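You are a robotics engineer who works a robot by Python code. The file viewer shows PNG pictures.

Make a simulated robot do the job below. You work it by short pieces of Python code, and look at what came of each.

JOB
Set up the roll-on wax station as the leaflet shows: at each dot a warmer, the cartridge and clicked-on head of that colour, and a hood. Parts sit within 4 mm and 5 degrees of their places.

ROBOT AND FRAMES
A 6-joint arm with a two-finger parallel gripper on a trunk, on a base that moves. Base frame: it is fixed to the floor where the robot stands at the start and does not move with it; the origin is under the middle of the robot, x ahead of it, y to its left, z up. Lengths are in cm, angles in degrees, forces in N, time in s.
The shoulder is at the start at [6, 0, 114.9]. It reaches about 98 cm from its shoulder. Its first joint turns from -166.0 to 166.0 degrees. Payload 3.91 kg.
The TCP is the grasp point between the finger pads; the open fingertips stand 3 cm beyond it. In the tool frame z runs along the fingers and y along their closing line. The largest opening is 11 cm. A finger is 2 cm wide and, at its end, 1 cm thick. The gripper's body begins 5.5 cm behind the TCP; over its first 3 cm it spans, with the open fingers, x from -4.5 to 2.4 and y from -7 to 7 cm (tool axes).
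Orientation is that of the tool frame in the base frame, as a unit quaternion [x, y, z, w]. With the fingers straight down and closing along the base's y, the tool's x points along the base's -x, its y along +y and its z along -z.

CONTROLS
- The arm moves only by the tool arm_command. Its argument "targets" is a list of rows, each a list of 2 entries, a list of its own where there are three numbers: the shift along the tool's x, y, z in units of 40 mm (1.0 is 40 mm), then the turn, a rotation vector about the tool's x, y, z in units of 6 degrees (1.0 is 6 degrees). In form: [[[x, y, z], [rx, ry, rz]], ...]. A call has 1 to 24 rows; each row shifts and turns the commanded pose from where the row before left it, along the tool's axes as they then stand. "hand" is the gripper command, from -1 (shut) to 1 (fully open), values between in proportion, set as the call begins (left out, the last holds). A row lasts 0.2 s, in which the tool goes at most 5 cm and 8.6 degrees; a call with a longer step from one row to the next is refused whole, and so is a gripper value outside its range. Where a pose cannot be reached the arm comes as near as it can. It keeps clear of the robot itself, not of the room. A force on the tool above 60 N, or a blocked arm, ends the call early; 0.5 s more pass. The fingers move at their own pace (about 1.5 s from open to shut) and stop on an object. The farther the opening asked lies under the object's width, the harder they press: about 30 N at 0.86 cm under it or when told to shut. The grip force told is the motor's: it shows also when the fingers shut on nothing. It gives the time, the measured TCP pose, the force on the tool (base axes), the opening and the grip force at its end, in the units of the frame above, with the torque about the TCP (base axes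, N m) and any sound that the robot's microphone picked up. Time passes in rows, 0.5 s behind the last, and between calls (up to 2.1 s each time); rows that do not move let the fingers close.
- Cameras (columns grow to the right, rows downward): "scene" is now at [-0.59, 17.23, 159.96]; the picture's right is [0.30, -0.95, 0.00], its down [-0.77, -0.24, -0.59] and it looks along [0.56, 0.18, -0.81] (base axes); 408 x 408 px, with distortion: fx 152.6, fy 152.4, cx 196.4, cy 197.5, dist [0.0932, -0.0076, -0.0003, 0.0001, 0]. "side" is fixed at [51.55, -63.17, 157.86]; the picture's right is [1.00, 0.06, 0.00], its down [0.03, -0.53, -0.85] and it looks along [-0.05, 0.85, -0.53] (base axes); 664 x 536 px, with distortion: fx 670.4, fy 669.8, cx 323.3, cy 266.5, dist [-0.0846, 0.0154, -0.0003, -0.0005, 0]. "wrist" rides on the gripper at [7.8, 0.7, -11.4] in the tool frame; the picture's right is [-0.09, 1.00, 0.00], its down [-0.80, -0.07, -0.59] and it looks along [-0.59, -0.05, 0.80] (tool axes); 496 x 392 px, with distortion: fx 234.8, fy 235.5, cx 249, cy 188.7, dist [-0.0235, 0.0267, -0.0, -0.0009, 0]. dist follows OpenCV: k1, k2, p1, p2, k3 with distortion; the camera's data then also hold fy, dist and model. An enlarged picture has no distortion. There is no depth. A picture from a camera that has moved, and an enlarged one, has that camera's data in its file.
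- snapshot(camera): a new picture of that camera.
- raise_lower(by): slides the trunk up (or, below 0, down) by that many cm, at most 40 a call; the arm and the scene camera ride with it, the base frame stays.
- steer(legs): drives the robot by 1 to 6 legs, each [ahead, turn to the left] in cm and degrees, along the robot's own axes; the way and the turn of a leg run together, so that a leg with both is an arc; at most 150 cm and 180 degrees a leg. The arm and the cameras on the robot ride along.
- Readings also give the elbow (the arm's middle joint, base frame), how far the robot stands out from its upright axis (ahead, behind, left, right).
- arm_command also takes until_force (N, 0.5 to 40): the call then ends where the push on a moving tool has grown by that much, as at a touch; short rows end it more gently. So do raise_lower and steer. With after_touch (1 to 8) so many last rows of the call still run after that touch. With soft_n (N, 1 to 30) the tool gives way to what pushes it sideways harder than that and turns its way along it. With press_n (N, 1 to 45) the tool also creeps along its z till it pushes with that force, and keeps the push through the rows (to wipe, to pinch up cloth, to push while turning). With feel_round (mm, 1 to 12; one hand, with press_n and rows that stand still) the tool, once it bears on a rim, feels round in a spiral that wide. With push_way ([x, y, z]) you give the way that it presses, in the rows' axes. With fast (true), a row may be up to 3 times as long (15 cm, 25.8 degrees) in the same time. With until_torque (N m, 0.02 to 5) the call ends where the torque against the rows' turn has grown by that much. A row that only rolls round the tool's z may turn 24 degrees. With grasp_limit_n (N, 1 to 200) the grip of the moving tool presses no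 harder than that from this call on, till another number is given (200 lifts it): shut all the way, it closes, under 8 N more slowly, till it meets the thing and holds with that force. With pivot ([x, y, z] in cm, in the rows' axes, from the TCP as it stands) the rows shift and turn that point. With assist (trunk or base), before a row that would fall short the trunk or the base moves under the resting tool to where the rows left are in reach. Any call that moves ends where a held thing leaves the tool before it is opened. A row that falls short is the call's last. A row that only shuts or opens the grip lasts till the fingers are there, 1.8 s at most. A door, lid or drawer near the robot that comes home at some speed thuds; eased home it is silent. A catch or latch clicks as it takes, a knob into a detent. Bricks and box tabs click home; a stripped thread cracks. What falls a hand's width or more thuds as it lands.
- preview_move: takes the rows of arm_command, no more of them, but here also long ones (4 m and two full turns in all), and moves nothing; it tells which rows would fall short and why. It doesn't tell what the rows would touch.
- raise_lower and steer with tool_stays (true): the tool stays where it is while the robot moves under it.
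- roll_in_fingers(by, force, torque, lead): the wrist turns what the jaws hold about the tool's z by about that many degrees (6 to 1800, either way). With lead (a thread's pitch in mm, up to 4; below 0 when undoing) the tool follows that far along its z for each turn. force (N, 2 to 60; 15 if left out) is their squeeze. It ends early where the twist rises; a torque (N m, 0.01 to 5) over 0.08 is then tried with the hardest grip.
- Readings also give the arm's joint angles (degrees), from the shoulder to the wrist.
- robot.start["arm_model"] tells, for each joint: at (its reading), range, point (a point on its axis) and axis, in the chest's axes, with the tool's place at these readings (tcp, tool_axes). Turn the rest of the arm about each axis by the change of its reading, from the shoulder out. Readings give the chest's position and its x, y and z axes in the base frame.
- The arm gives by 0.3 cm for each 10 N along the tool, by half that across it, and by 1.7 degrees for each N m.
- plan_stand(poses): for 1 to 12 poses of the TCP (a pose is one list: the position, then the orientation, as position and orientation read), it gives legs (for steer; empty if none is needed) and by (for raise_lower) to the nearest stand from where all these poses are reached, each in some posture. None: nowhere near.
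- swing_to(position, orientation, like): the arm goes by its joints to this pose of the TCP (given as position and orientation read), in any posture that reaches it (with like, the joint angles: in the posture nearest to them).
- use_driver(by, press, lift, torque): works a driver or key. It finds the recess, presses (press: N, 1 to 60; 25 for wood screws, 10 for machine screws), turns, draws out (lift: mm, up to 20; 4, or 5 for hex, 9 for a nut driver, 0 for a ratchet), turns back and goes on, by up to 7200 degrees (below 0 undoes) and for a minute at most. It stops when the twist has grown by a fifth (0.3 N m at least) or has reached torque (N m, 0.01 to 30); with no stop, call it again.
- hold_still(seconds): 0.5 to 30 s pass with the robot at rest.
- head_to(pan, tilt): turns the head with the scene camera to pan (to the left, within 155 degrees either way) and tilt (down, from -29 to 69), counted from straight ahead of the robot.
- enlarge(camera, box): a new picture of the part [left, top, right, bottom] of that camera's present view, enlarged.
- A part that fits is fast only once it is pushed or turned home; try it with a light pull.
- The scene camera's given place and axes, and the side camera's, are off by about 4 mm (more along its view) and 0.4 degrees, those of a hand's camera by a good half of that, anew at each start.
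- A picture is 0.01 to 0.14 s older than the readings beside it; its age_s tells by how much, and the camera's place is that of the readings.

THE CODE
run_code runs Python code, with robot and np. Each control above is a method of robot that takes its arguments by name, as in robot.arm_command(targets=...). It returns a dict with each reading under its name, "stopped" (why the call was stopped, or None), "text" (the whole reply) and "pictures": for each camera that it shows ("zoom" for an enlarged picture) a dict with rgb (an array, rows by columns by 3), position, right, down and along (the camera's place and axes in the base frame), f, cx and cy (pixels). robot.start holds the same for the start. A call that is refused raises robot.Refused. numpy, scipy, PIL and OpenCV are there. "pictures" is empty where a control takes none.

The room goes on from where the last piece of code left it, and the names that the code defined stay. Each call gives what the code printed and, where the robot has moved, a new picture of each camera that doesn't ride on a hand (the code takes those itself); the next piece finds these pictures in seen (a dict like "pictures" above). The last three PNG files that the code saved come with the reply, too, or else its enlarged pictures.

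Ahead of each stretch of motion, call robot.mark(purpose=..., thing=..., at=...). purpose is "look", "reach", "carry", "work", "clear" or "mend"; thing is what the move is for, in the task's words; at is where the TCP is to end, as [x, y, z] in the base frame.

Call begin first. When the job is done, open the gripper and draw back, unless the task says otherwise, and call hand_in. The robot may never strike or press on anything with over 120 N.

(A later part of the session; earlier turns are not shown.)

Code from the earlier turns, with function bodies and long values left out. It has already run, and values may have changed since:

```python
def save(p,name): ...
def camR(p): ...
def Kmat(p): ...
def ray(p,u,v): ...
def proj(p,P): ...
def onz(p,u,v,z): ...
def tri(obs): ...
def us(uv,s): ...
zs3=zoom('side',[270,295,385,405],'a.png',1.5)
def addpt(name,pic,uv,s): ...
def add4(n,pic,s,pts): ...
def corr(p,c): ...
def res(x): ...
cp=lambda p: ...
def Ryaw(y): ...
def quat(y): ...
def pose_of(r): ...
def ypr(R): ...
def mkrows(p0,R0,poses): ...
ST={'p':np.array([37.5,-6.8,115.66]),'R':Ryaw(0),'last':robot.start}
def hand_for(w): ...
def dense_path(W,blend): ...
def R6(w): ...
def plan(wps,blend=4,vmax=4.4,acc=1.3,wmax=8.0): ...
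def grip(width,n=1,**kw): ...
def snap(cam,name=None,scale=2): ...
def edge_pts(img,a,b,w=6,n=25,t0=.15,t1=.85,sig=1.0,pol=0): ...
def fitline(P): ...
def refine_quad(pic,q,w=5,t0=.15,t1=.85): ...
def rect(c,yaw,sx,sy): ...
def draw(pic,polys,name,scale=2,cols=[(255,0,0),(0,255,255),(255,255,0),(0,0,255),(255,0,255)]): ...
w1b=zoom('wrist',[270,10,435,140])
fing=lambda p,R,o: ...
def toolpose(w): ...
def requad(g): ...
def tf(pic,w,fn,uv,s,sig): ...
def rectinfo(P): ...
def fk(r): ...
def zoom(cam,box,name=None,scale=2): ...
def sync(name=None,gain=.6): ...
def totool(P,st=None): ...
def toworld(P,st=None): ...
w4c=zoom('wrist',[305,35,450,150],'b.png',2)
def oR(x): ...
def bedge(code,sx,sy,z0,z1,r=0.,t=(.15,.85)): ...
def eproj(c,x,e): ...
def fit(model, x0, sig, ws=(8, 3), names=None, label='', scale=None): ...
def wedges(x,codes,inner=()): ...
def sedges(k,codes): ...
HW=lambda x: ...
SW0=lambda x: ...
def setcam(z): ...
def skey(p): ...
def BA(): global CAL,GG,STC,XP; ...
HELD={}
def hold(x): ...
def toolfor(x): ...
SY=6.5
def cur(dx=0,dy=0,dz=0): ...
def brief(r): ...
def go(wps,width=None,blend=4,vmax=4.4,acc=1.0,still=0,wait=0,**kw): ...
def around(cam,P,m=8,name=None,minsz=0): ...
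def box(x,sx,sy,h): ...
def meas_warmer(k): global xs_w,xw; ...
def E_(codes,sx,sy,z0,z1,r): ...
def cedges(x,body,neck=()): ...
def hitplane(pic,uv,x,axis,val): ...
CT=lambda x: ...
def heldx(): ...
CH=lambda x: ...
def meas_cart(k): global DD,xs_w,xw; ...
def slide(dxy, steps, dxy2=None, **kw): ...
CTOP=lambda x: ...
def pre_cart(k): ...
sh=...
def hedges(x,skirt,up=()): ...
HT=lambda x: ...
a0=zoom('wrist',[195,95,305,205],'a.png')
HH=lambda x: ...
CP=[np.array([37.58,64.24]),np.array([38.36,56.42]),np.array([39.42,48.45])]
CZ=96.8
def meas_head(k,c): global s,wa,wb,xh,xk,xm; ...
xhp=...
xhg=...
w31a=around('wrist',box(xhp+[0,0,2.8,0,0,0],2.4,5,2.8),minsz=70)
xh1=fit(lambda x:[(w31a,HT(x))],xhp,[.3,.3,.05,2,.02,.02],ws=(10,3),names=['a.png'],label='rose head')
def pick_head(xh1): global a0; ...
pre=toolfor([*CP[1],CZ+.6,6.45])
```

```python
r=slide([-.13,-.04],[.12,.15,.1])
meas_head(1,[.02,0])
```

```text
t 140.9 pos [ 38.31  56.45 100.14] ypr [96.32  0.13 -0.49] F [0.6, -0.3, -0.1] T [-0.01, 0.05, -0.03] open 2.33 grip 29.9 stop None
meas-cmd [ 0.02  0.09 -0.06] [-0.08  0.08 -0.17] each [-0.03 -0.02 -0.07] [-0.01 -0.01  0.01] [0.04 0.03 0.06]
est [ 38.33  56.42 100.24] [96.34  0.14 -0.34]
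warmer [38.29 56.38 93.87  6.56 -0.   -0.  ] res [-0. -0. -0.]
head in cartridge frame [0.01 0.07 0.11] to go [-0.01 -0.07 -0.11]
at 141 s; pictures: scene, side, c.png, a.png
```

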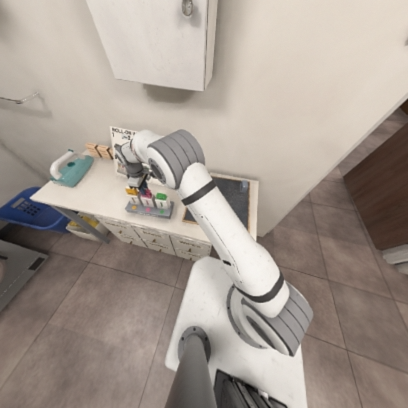

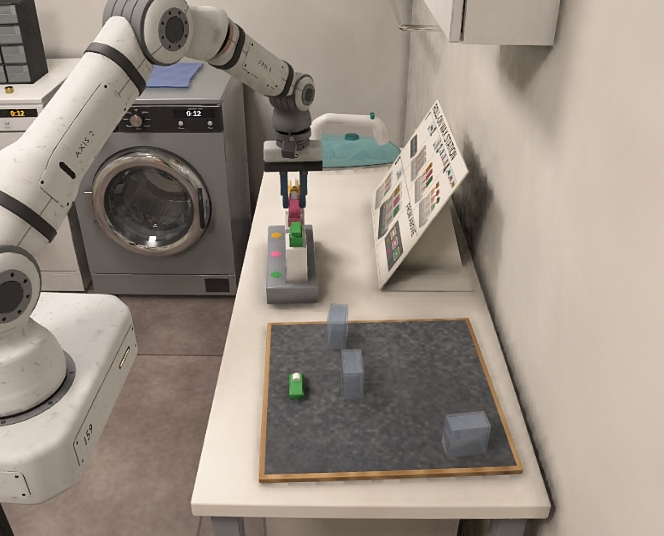

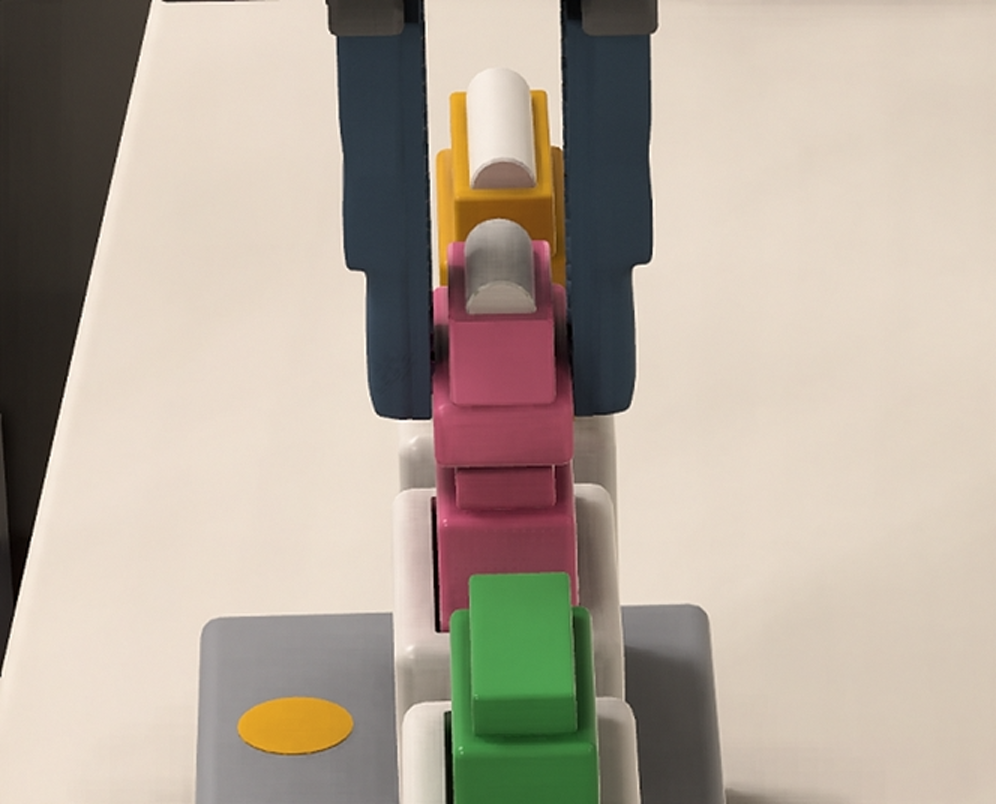

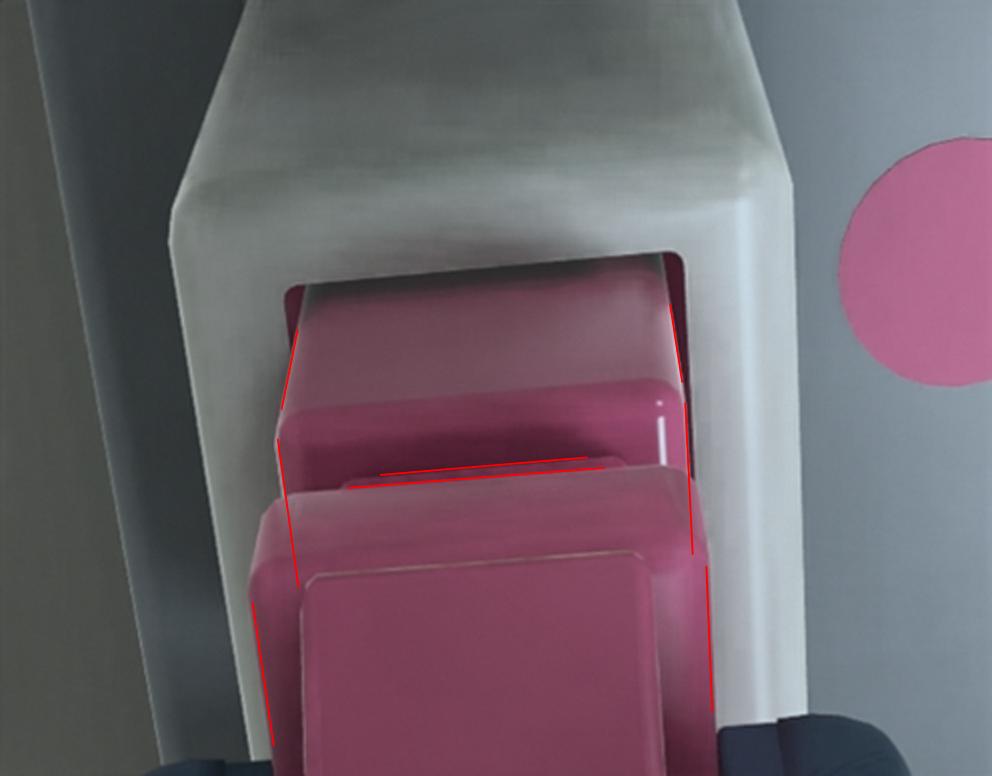

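```python
def press_head(k,d,total,name):
    robot.mark(purpose='work',thing=name,at=[*CP[k],99.2])
    n=int(round((total-.15)/.15)); r=slide(d,[.06,.09]+[.15]*n,until_force=20)
    zoom('wrist',[205,80,290,147],'a.png')
    if 'snap' in str(r.get('heard')) or 'click' in str(r.get('heard')):
        ST['seat']=r['position'][2]
        go([np.r_[ST['p'][:2],ST['seat']+.55,ypr(ST['R'])]],vmax=.35,acc=.2,still=2)
        zoom('wrist',[205,80,290,147],'b.png')
    around('side',box([*CP[k],100,SY],4,6.5,6),minsz=70,name='c.png')
press_head(1,[0,-.06],1.65,'rose head')
```

```text
t 143.6 pos [38.43 56.43 99.17] ypr [96.16  0.01  0.16] F [-1.6, 0.2, 13.6] T [-0.01, 0.06, 0.01] open 2.33 grip 29.6 stop None
    {'heard': 'snap'}
t 145.1 pos [38.21 56.38 99.61] ypr [96.32  0.09  0.08] F [0.0, -0.6, -1.0] T [0.04, 0.0, 0.02] open 2.33 grip 29.7 stop None
    {'mean force': [-0.51, 0.08, -1.15]}
at 145 s; pictures: scene, side, a.png, b.png, c.png
```

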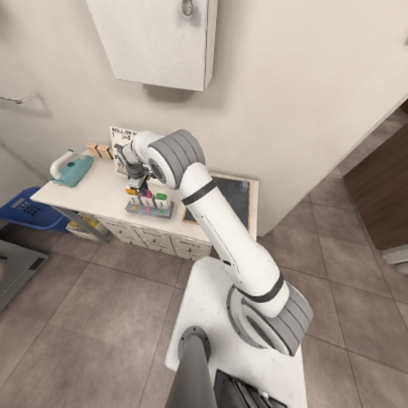

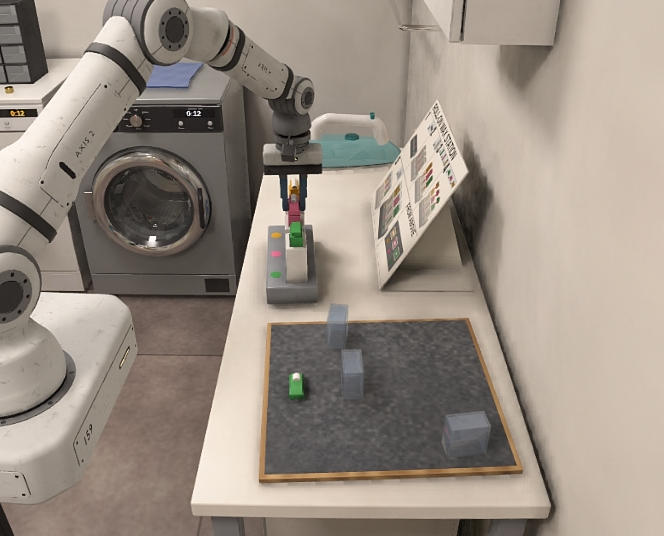

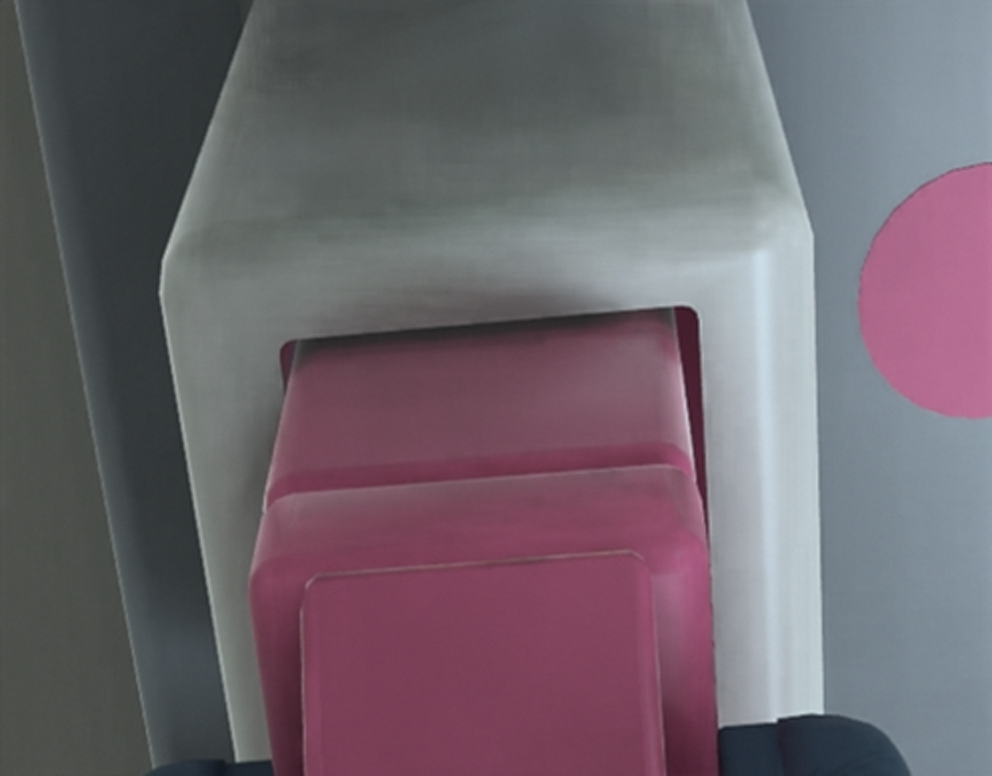

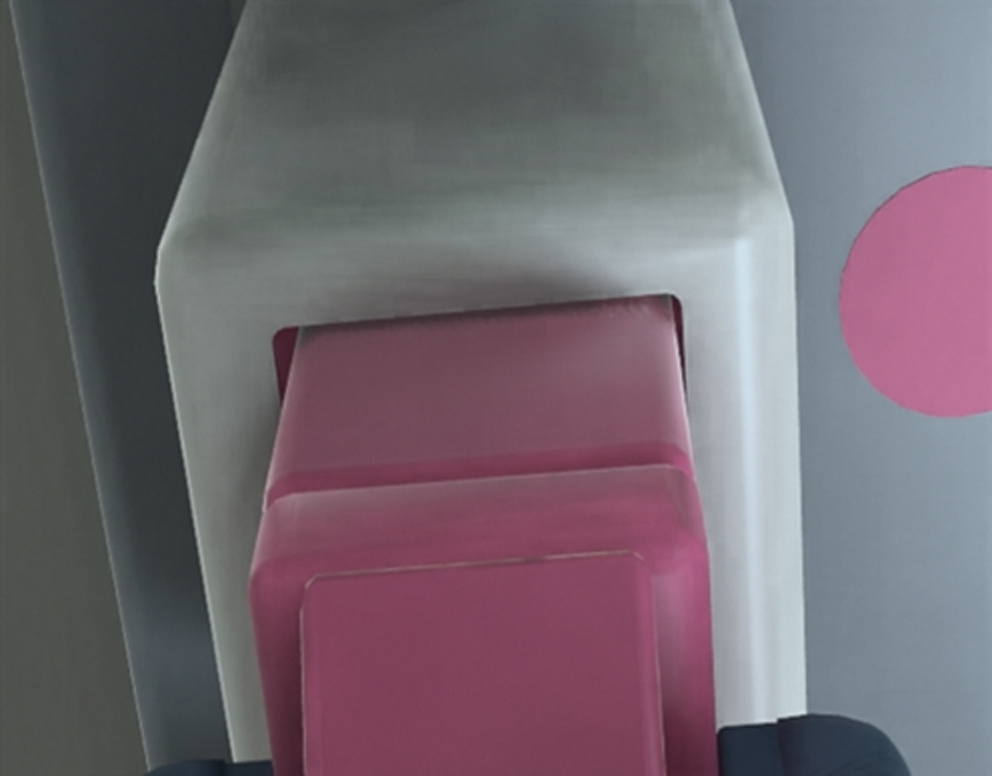

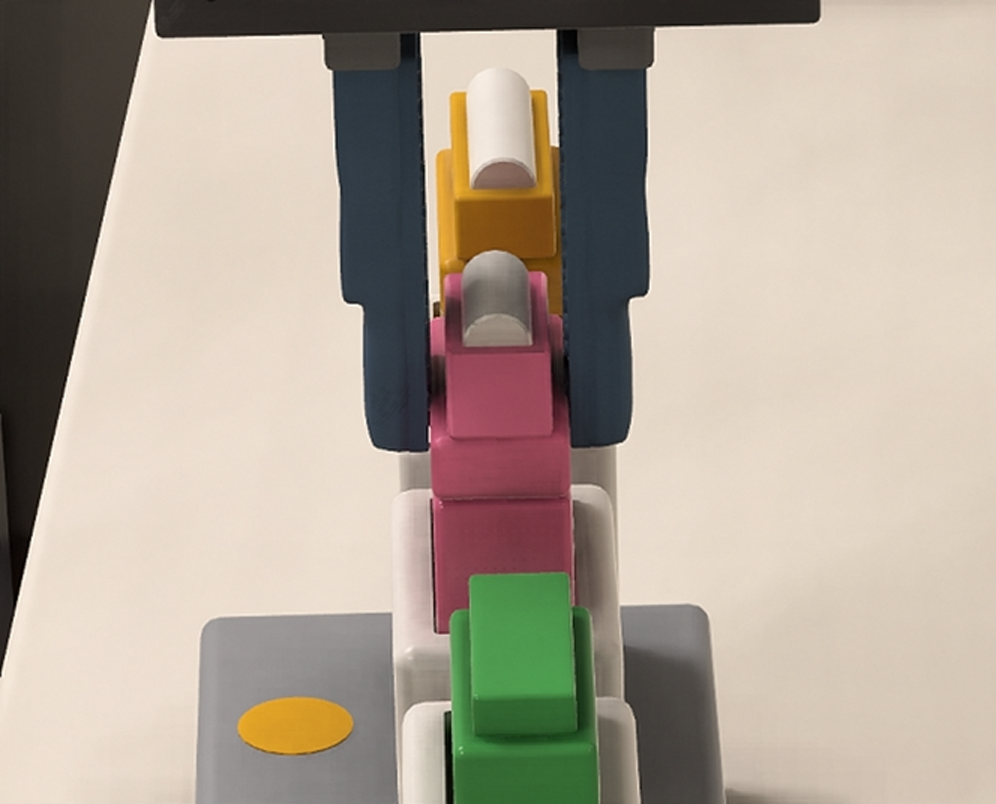

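```python
r=go([cur(.02,0,-.52)],vmax=.25,acc=.2)
robot.mark(purpose='clear',thing='rose head',at=[*CP[1],103.3])
r=go([cur(dz=4.1)],width=4.0,wait=2,vmax=3)
w32=sync(); w32a=around('wrist',box([*CP[1],99,SY],4,6.5,5),name='b.png')
xhg[:2]=[42.04,18.53]; xhg[3]=5.3
robot.mark(purpose='reach',thing='aloe head',at=[*xhg[:2],86.15])
r=go([[40,40,103,95.8],[*xhg[:2],96,95.3],[*xhg[:2],89.5,95.3]],blend=[6,5])
w33=sync(); w33a=around('wrist',box(xhg+[0,0,2.8,0,0,0],2.4,5,2.8),minsz=70)
xh1=fit(lambda x:[(w33a,HT(x))],xhg,[.3,.3,.05,2,.02,.02],ws=(10,3),names=['a.png'],label='aloe head')
```

```text
t 146.1 pos [38.37 56.27 99.26] ypr [96.32  0.01  0.16] F [-0.4, -0.3, 2.7] T [-0.01, 0.06, 0.01] open 2.33 grip 30.1 stop None
t 148.2 pos [ 38.31  56.35 102.95] ypr [96.32  0.09  0.08] F [0.0, 0.6, 0.0] T [-0.01, -0.03, 0.0] open 4.01 grip 0.0 stop None
meas-cmd [-0.09 -0.07 -0.26] [-0.01 -0.08  0.37] each [ 0.06  0.06 -0.09] [-0.06 -0.06 -0.01] [0.  0.  0.1]
est [ 38.29  56.32 103.14] [96.33  0.08 -0.04]
t 151.6 pos [42.19 18.47 89.49] ypr [95.35  0.08  0.08] F [0.5, -0.2, -0.1] T [0.0, 0.04, -0.01] open 4.01 grip 0.0 stop None
meas-cmd [ 0.11 -0.08  0.01] [ 0.09  0.02 -0.01] each [ 0.04  0.02 -0.02] [ 0.   -0.   -0.05] [-0.04 -0.02  0.06]
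est [42.11 18.48 89.5 ] [95.37  0.01 -0.01]
aloe head [41.89 18.53 83.    5.24  0.   -0.  ] res [-0.  -0.8  0.7]
at 152 s; pictures: scene, side, b.png, a.png
```

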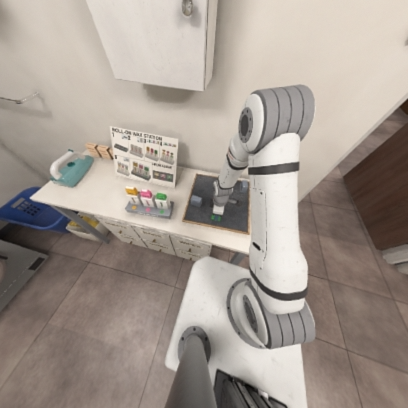

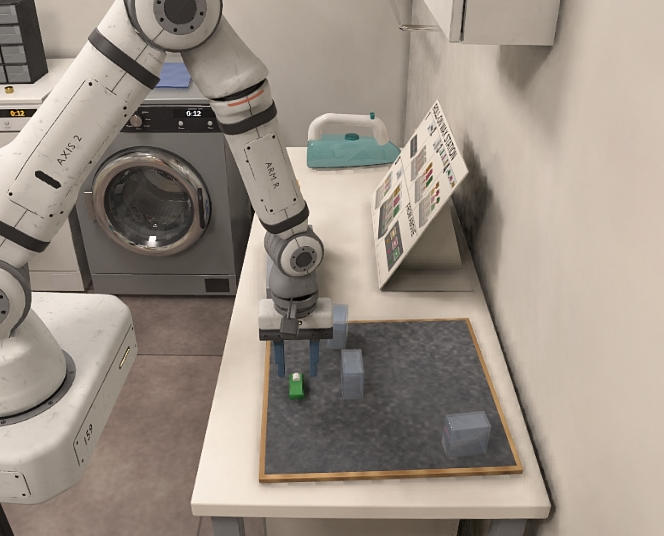

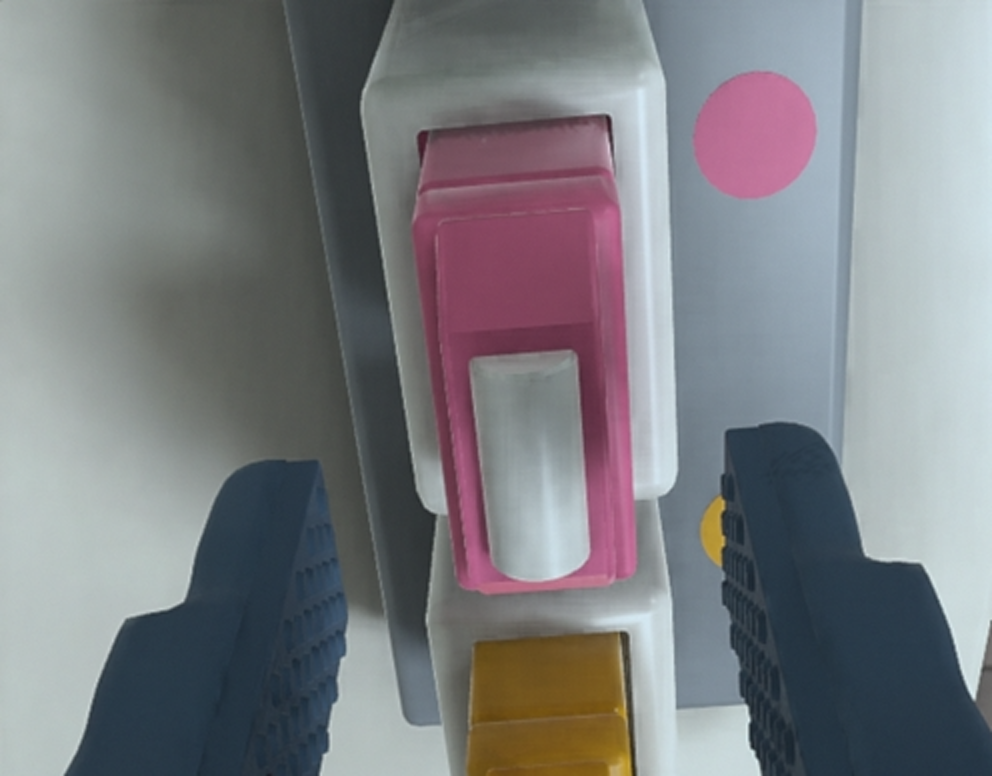

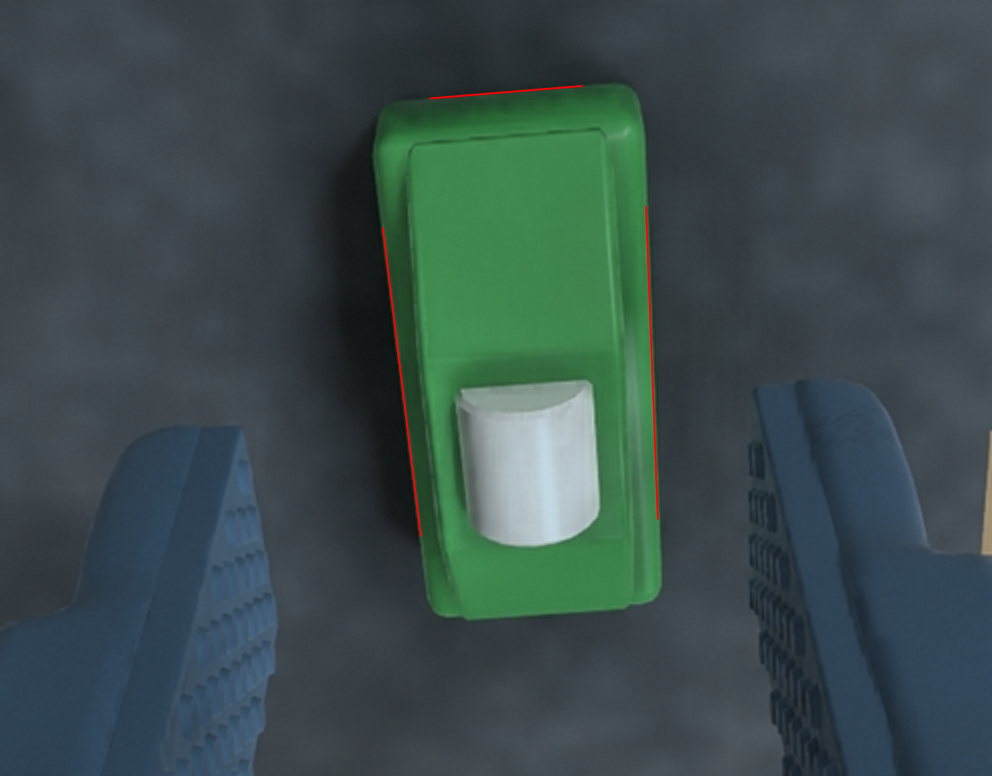

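```python
pick_head(xh1)
pre=toolfor([*CP[2],CZ+.6,6.45]); print(pre)
robot.mark(purpose='carry',thing='aloe head',at=[*CP[2],99.2])
r=go([[41.9,19,96,95.4],[40.2,38,103.3,96],pre+[0,0,2.6,0,0,0],pre],blend=[5,5,2.3],acc=.7,vmax=4)
meas_head(2,[.08,0])
```

```text
t 153.0 pos [41.85 18.53 86.2 ] ypr [95.35  0.   -0.  ] F [0.3, -0.2, 0.0] T [0.0, 0.0, 0.04] open 4.01 grip 0.1 stop None
meas-cmd [-0.08  0.06  0.06] [ 0.   -0.01 -0.05] each [-0.03 -0.04 -0.06] [ 0.03  0.08 -0.02] [-0.   -0.03  0.08]
est [41.9  18.56 86.24] [95.38  0.01 -0.06]
t 154.0 pos [41.88 18.56 86.15] ypr [95.35  0.   -0.  ] F [0.4, -0.3, -0.1] T [-0.01, 0.06, -0.01] open 2.33 grip 30.1 stop None
    {'mean force': [0.18, -0.12, 0.06]}
held [41.91 18.49 82.98  5.28 -0.   -0.  ] res [ 0. -1.  1.]
[ 0.06 -0.    3.26]
[ 39.41  48.51 100.66  96.55   0.01  -0.06]
t 157.6 pos [ 39.43  48.32 100.65] ypr [96.32 -0.16  0.01] F [0.7, -0.2, 0.4] T [-0.01, 0.01, -0.02] open 2.33 grip 30.2 stop None
meas-cmd [ 0.04 -0.12  0.05] [-0.18 -0.09  0.09] each [-0.02 -0.07 -0.06] [-0.    0.06 -0.02] [0.02 0.01 0.08]
est [ 39.43  48.45 100.68] [96.42 -0.06  0.01]
warmer [39.23 48.65 93.77  6.42  0.    0.  ] res [-0.  -0.2 -0.1]
head in cartridge frame [ 0.1  -0.28  0.68] to go [-0.13  0.27 -0.68]
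at 158 s; pictures: scene, side, b.png, c.png, a.png
```

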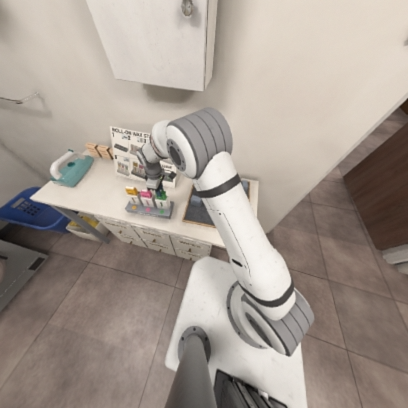

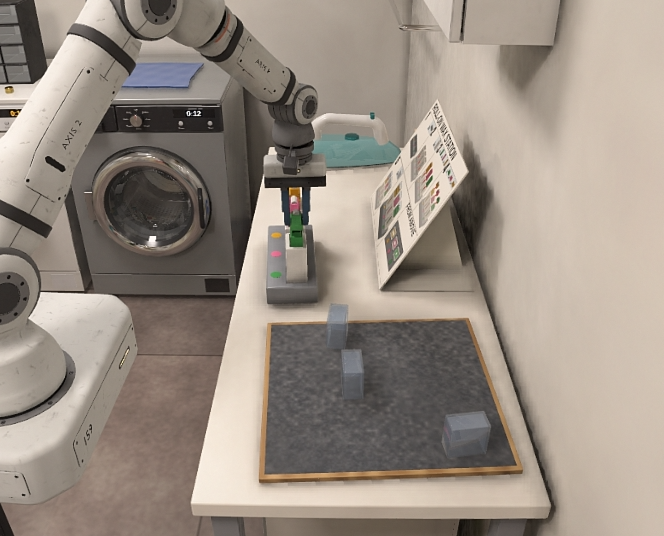

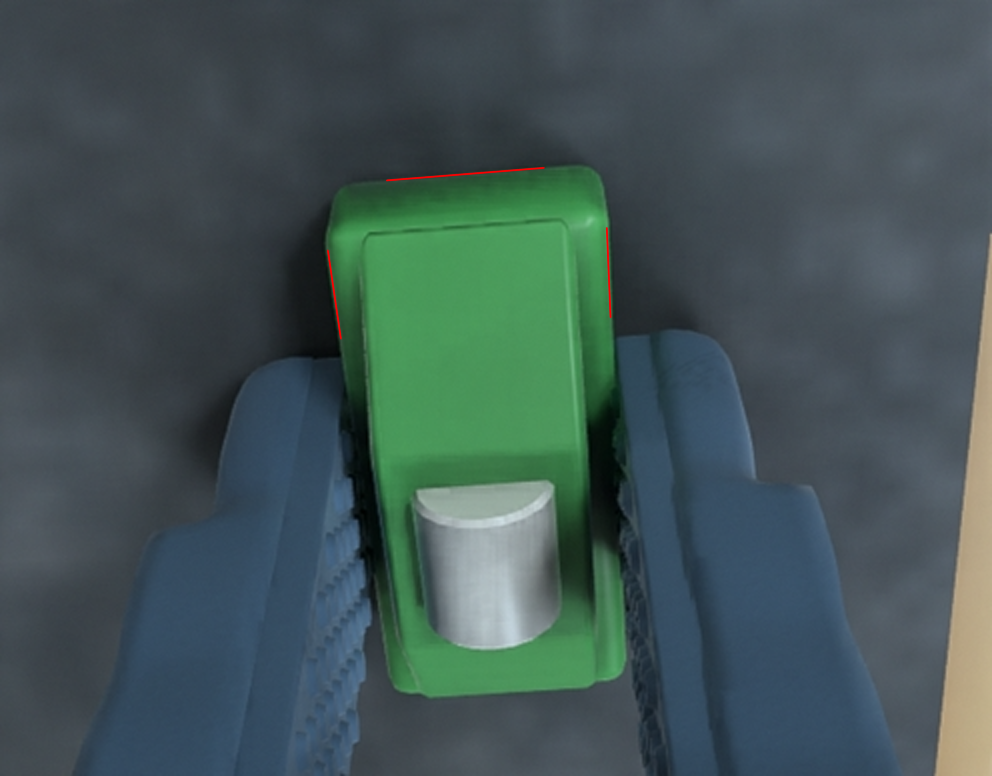

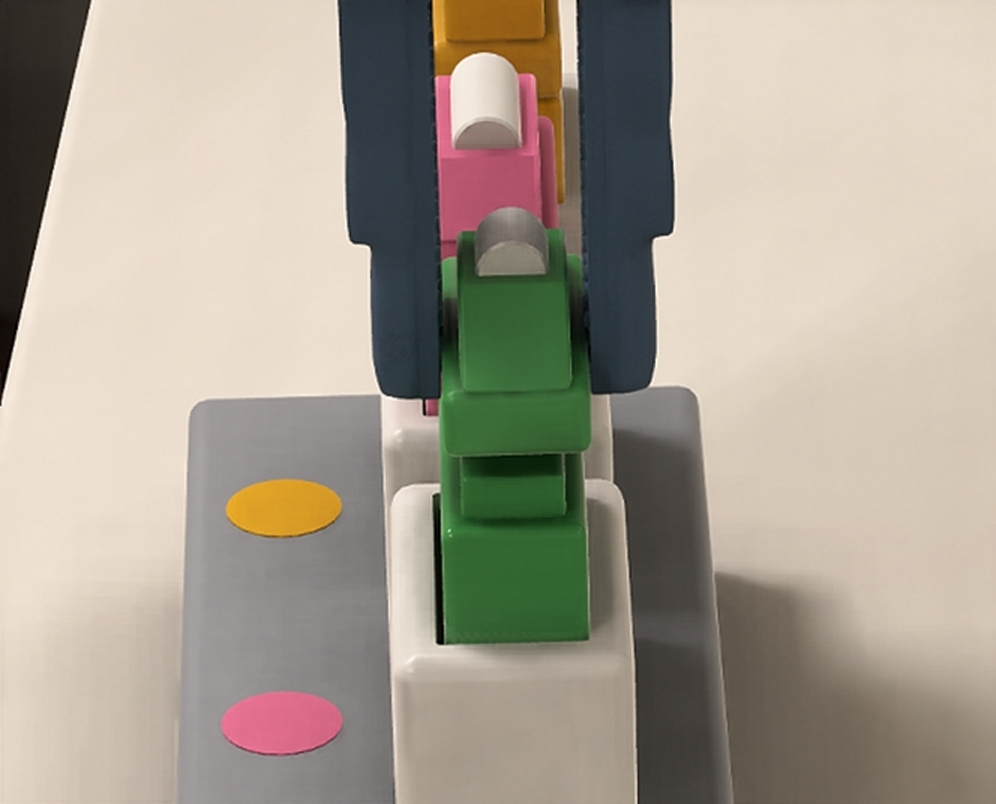

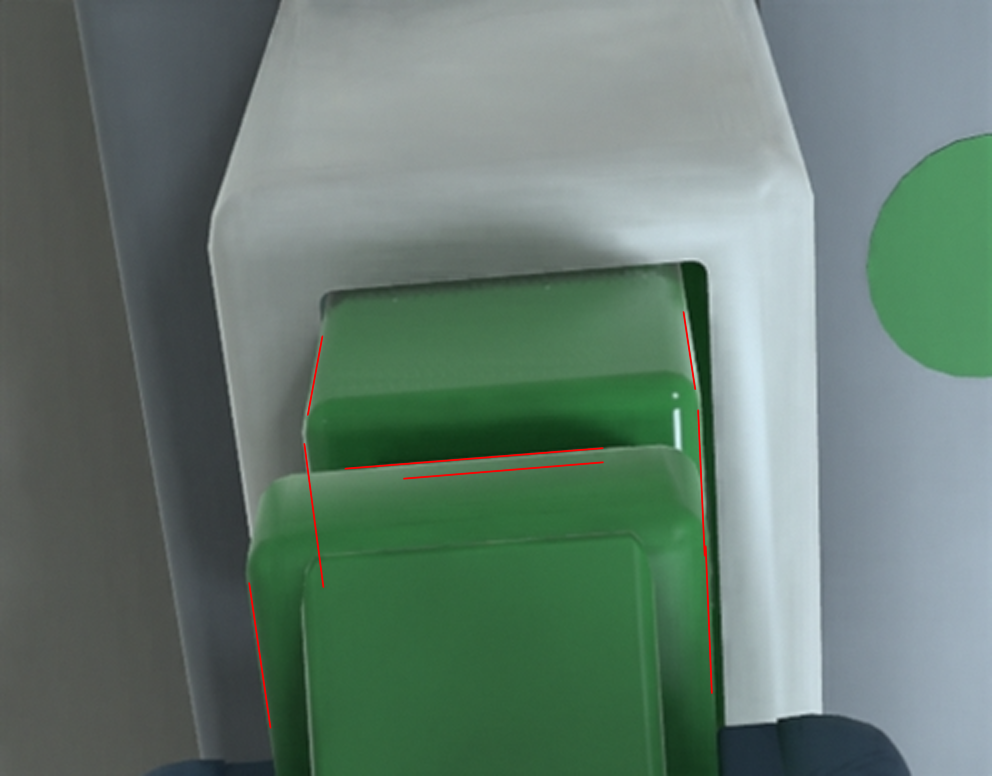

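```python
r=slide([-.09,.14],[.15,.2,.1])
meas_head(2,[.08,-.075])
```

```text
t 158.5 pos [ 39.49  48.54 100.32] ypr [96.32  0.   -0.  ] F [-0.4, 0.9, 0.2] T [0.02, 0.02, 0.0] open 2.33 grip 30.6 stop None
meas-cmd [ 0.08 -0.02  0.03] [-0.1   0.01 -0.06] each [ 0.07 -0.03  0.05] [-0.    0.01 -0.05] [-0.07  0.03  0.  ]
est [ 39.38  48.58 100.25] [96.35 -0.05 -0.04]
warmer [39.25 48.55 93.78  6.41  0.    0.  ] res [ 0.1 -0.1  0. ]
head in cartridge frame [0.06 0.03 0.24] to go [-0.05 -0.04 -0.24]
at 159 s; pictures: scene, side, c.png, a.png
```

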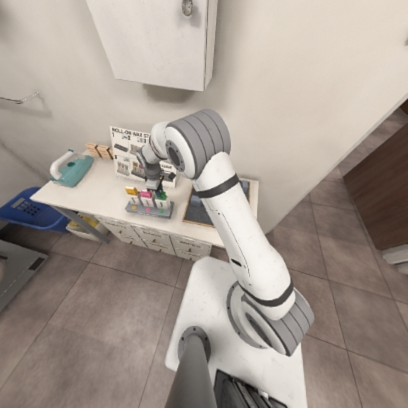

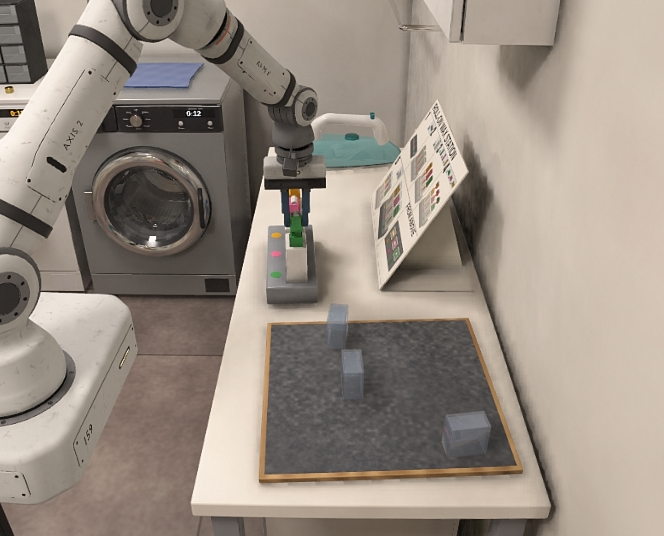

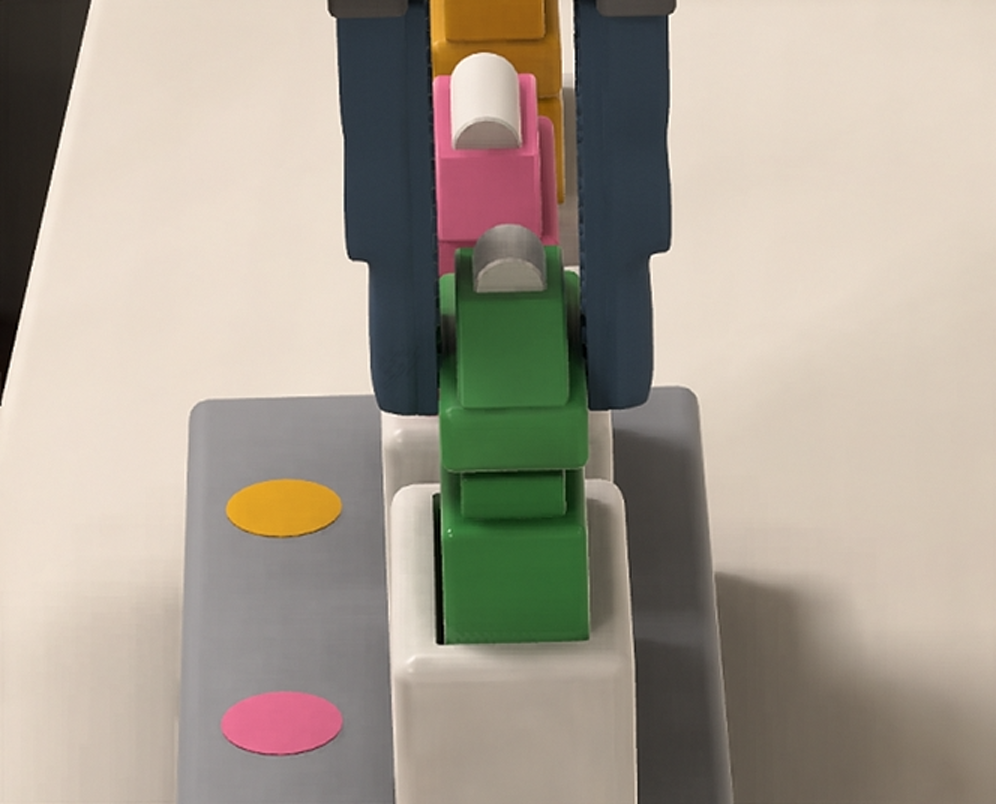

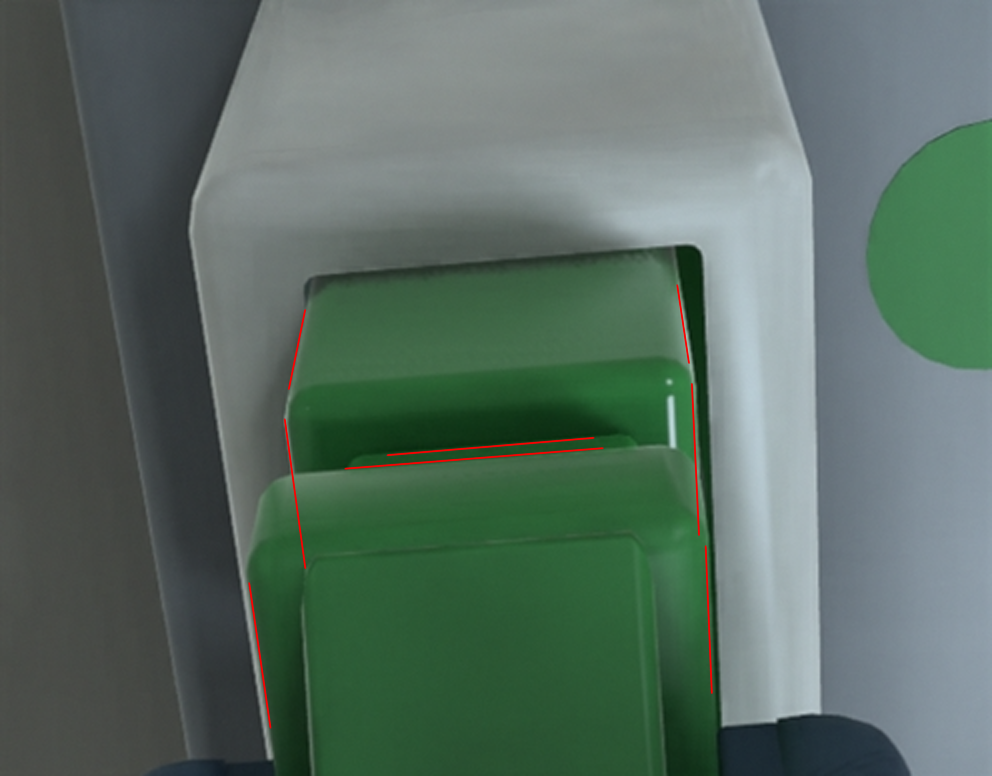

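```python
press_head(2,[-.03,-.03],1.8,'aloe head')
```

```text
t 161.5 pos [39.45 48.51 99.15] ypr [96.32 -0.25 -0.07] F [0.6, -2.5, 17.8] T [-0.19, -0.02, -0.01] open 2.33 grip 29.9 stop None
    {'heard': 'snap'}
t 163.1 pos [39.37 48.61 99.7 ] ypr [96.32 -0.01 -0.16] F [-0.3, 1.0, -1.2] T [0.02, -0.01, -0.01] open 2.33 grip 29.4 stop None
    {'mean force': [0.1, -0.39, -1.07]}
at 163 s; pictures: scene, side, a.png, b.png, c.png
```

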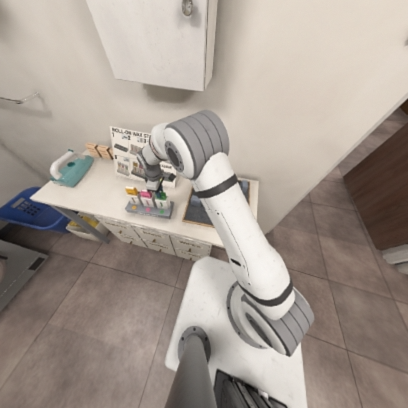

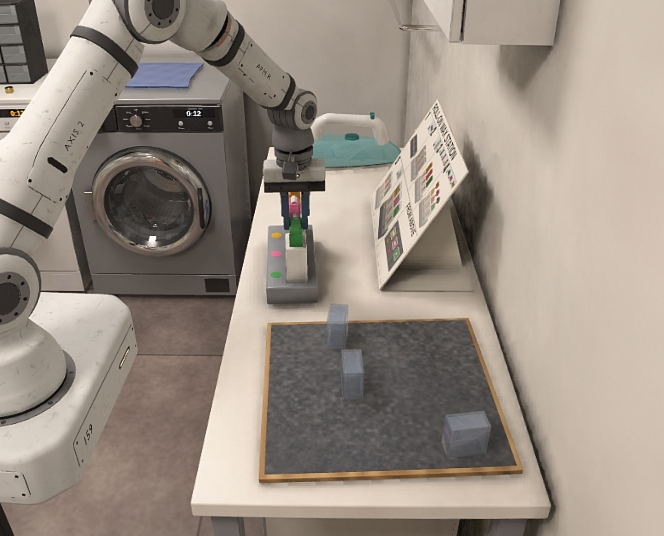

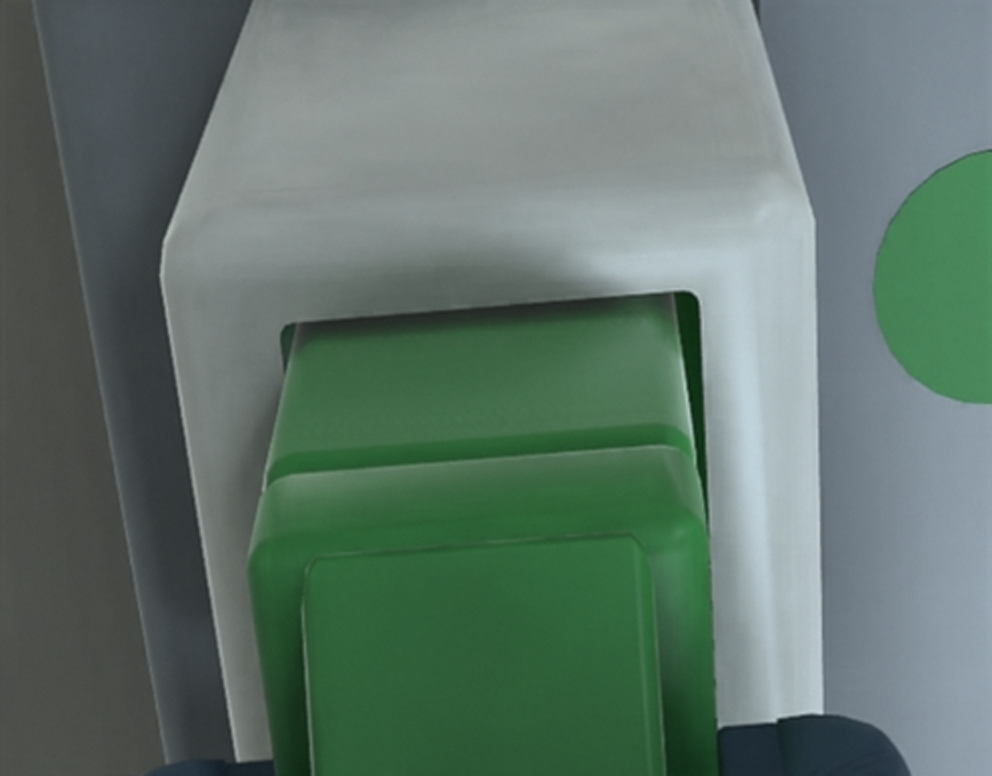

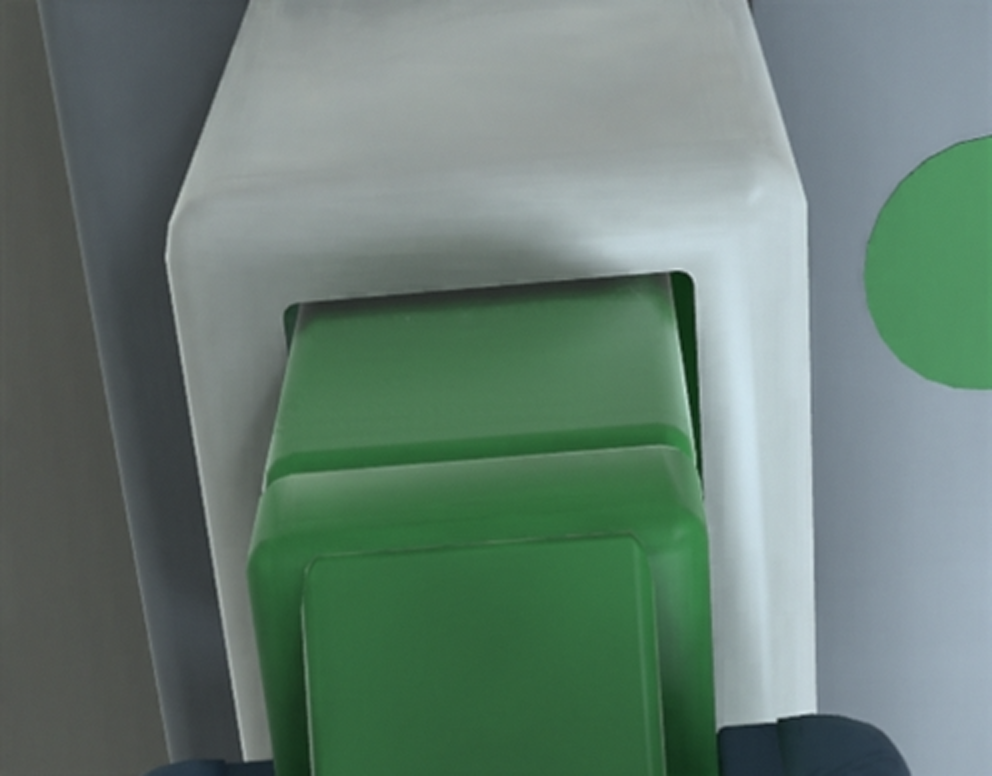

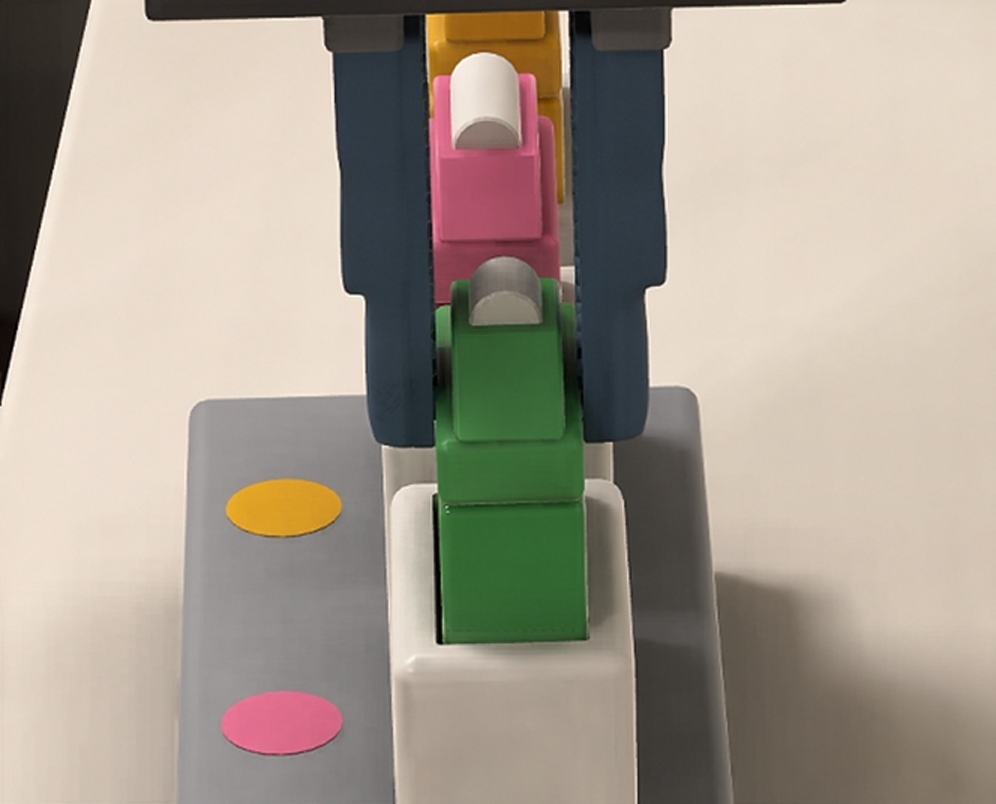

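```python
r=go([cur(-.02,-.03,-.52)],vmax=.25,acc=.2)
robot.mark(purpose='clear',thing='aloe head',at=[*CP[2],103.3])
r=go([cur(dz=4.1)],width=5.0,wait=2,vmax=3)
w34=sync(); w34a=around('wrist',box([*CP[2],99,SY],4,6.5,5))
def dedges(x,codes):
    sx,sy,h=x[6:9] if len(x)>6 else DDIM
    return E_(codes,sx,sy,-h,0,.15)
DDIM=(3.27,5.82,5.7)
DT=lambda x:dedges(x,['*--','--*','+-*','-*+','+*+','*++'])
xd=np.array([48.19,32.06,88.67,-3.5,0,0])
robot.mark(purpose='reach',thing='hood',at=[*xd[:2],87.9])
r=go([[44,39.5,103,91],[*xd[:2],99,86.5],[*xd[:2],92.8,86.5]],blend=[5,4])
w35=sync(); w35a=around('wrist',box(xd,3.3,5.9,5.7),minsz=70)
xd=fit(lambda x:[(w35a,DT(x)),(zs3,dedges(x,['*++','-*+','--*','*--','++*','+*-']))],np.r_[xd,DDIM],[.3,.3,.05,2,.02,.02,.1,.1,.05],ws=(8,3),names=['a.png','b.png'],label='hood A')
```

```text
t 164.1 pos [39.33 48.67 99.23] ypr [96.32 -0.16  0.01] F [0.3, 0.4, 1.9] T [0.0, -0.01, -0.02] open 2.33 grip 30.4 stop None
t 166.2 pos [ 39.16  48.57 103.25] ypr [96.32 -0.16  0.01] F [0.3, -0.1, 0.9] T [0.02, 0.02, -0.03] open 5.02 grip 0.1 stop None
meas-cmd [-0.04 -0.04  0.03] [-0.03 -0.09  0.03] each [-0.13  0.09 -0.06] [ 0.05 -0.01 -0.08] [ 0.08 -0.07  0.13]
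est [ 39.3  48.5 103.3] [96.33 -0.13 -0.01]
t 168.6 pos [48.31 32.01 92.59] ypr [86.76  0.   -0.16] F [-0.9, 0.5, -0.7] T [0.0, 0.0, -0.02] open 5.02 grip 0.0 stop None
meas-cmd [ 0.11 -0.03 -0.2 ] [ 0.32  0.03 -0.18] each [ 0.01 -0.02 -0.01] [ 0.    0.08 -0.1 ] [-0.01 -0.06  0.11]
est [48.26 32.04 92.68] [86.75  0.02 -0.15]
hood A [48.16 32.07 88.72 -4.57 -0.   -0.    2.99  5.92  5.66] res [ 0.7  1.4 -0.3 -0.1 -0.5 -0.   0.  -2.4  2.7 -1.1  3.5  3.6]
at 169 s; pictures: scene, side, a.png, b.png
```

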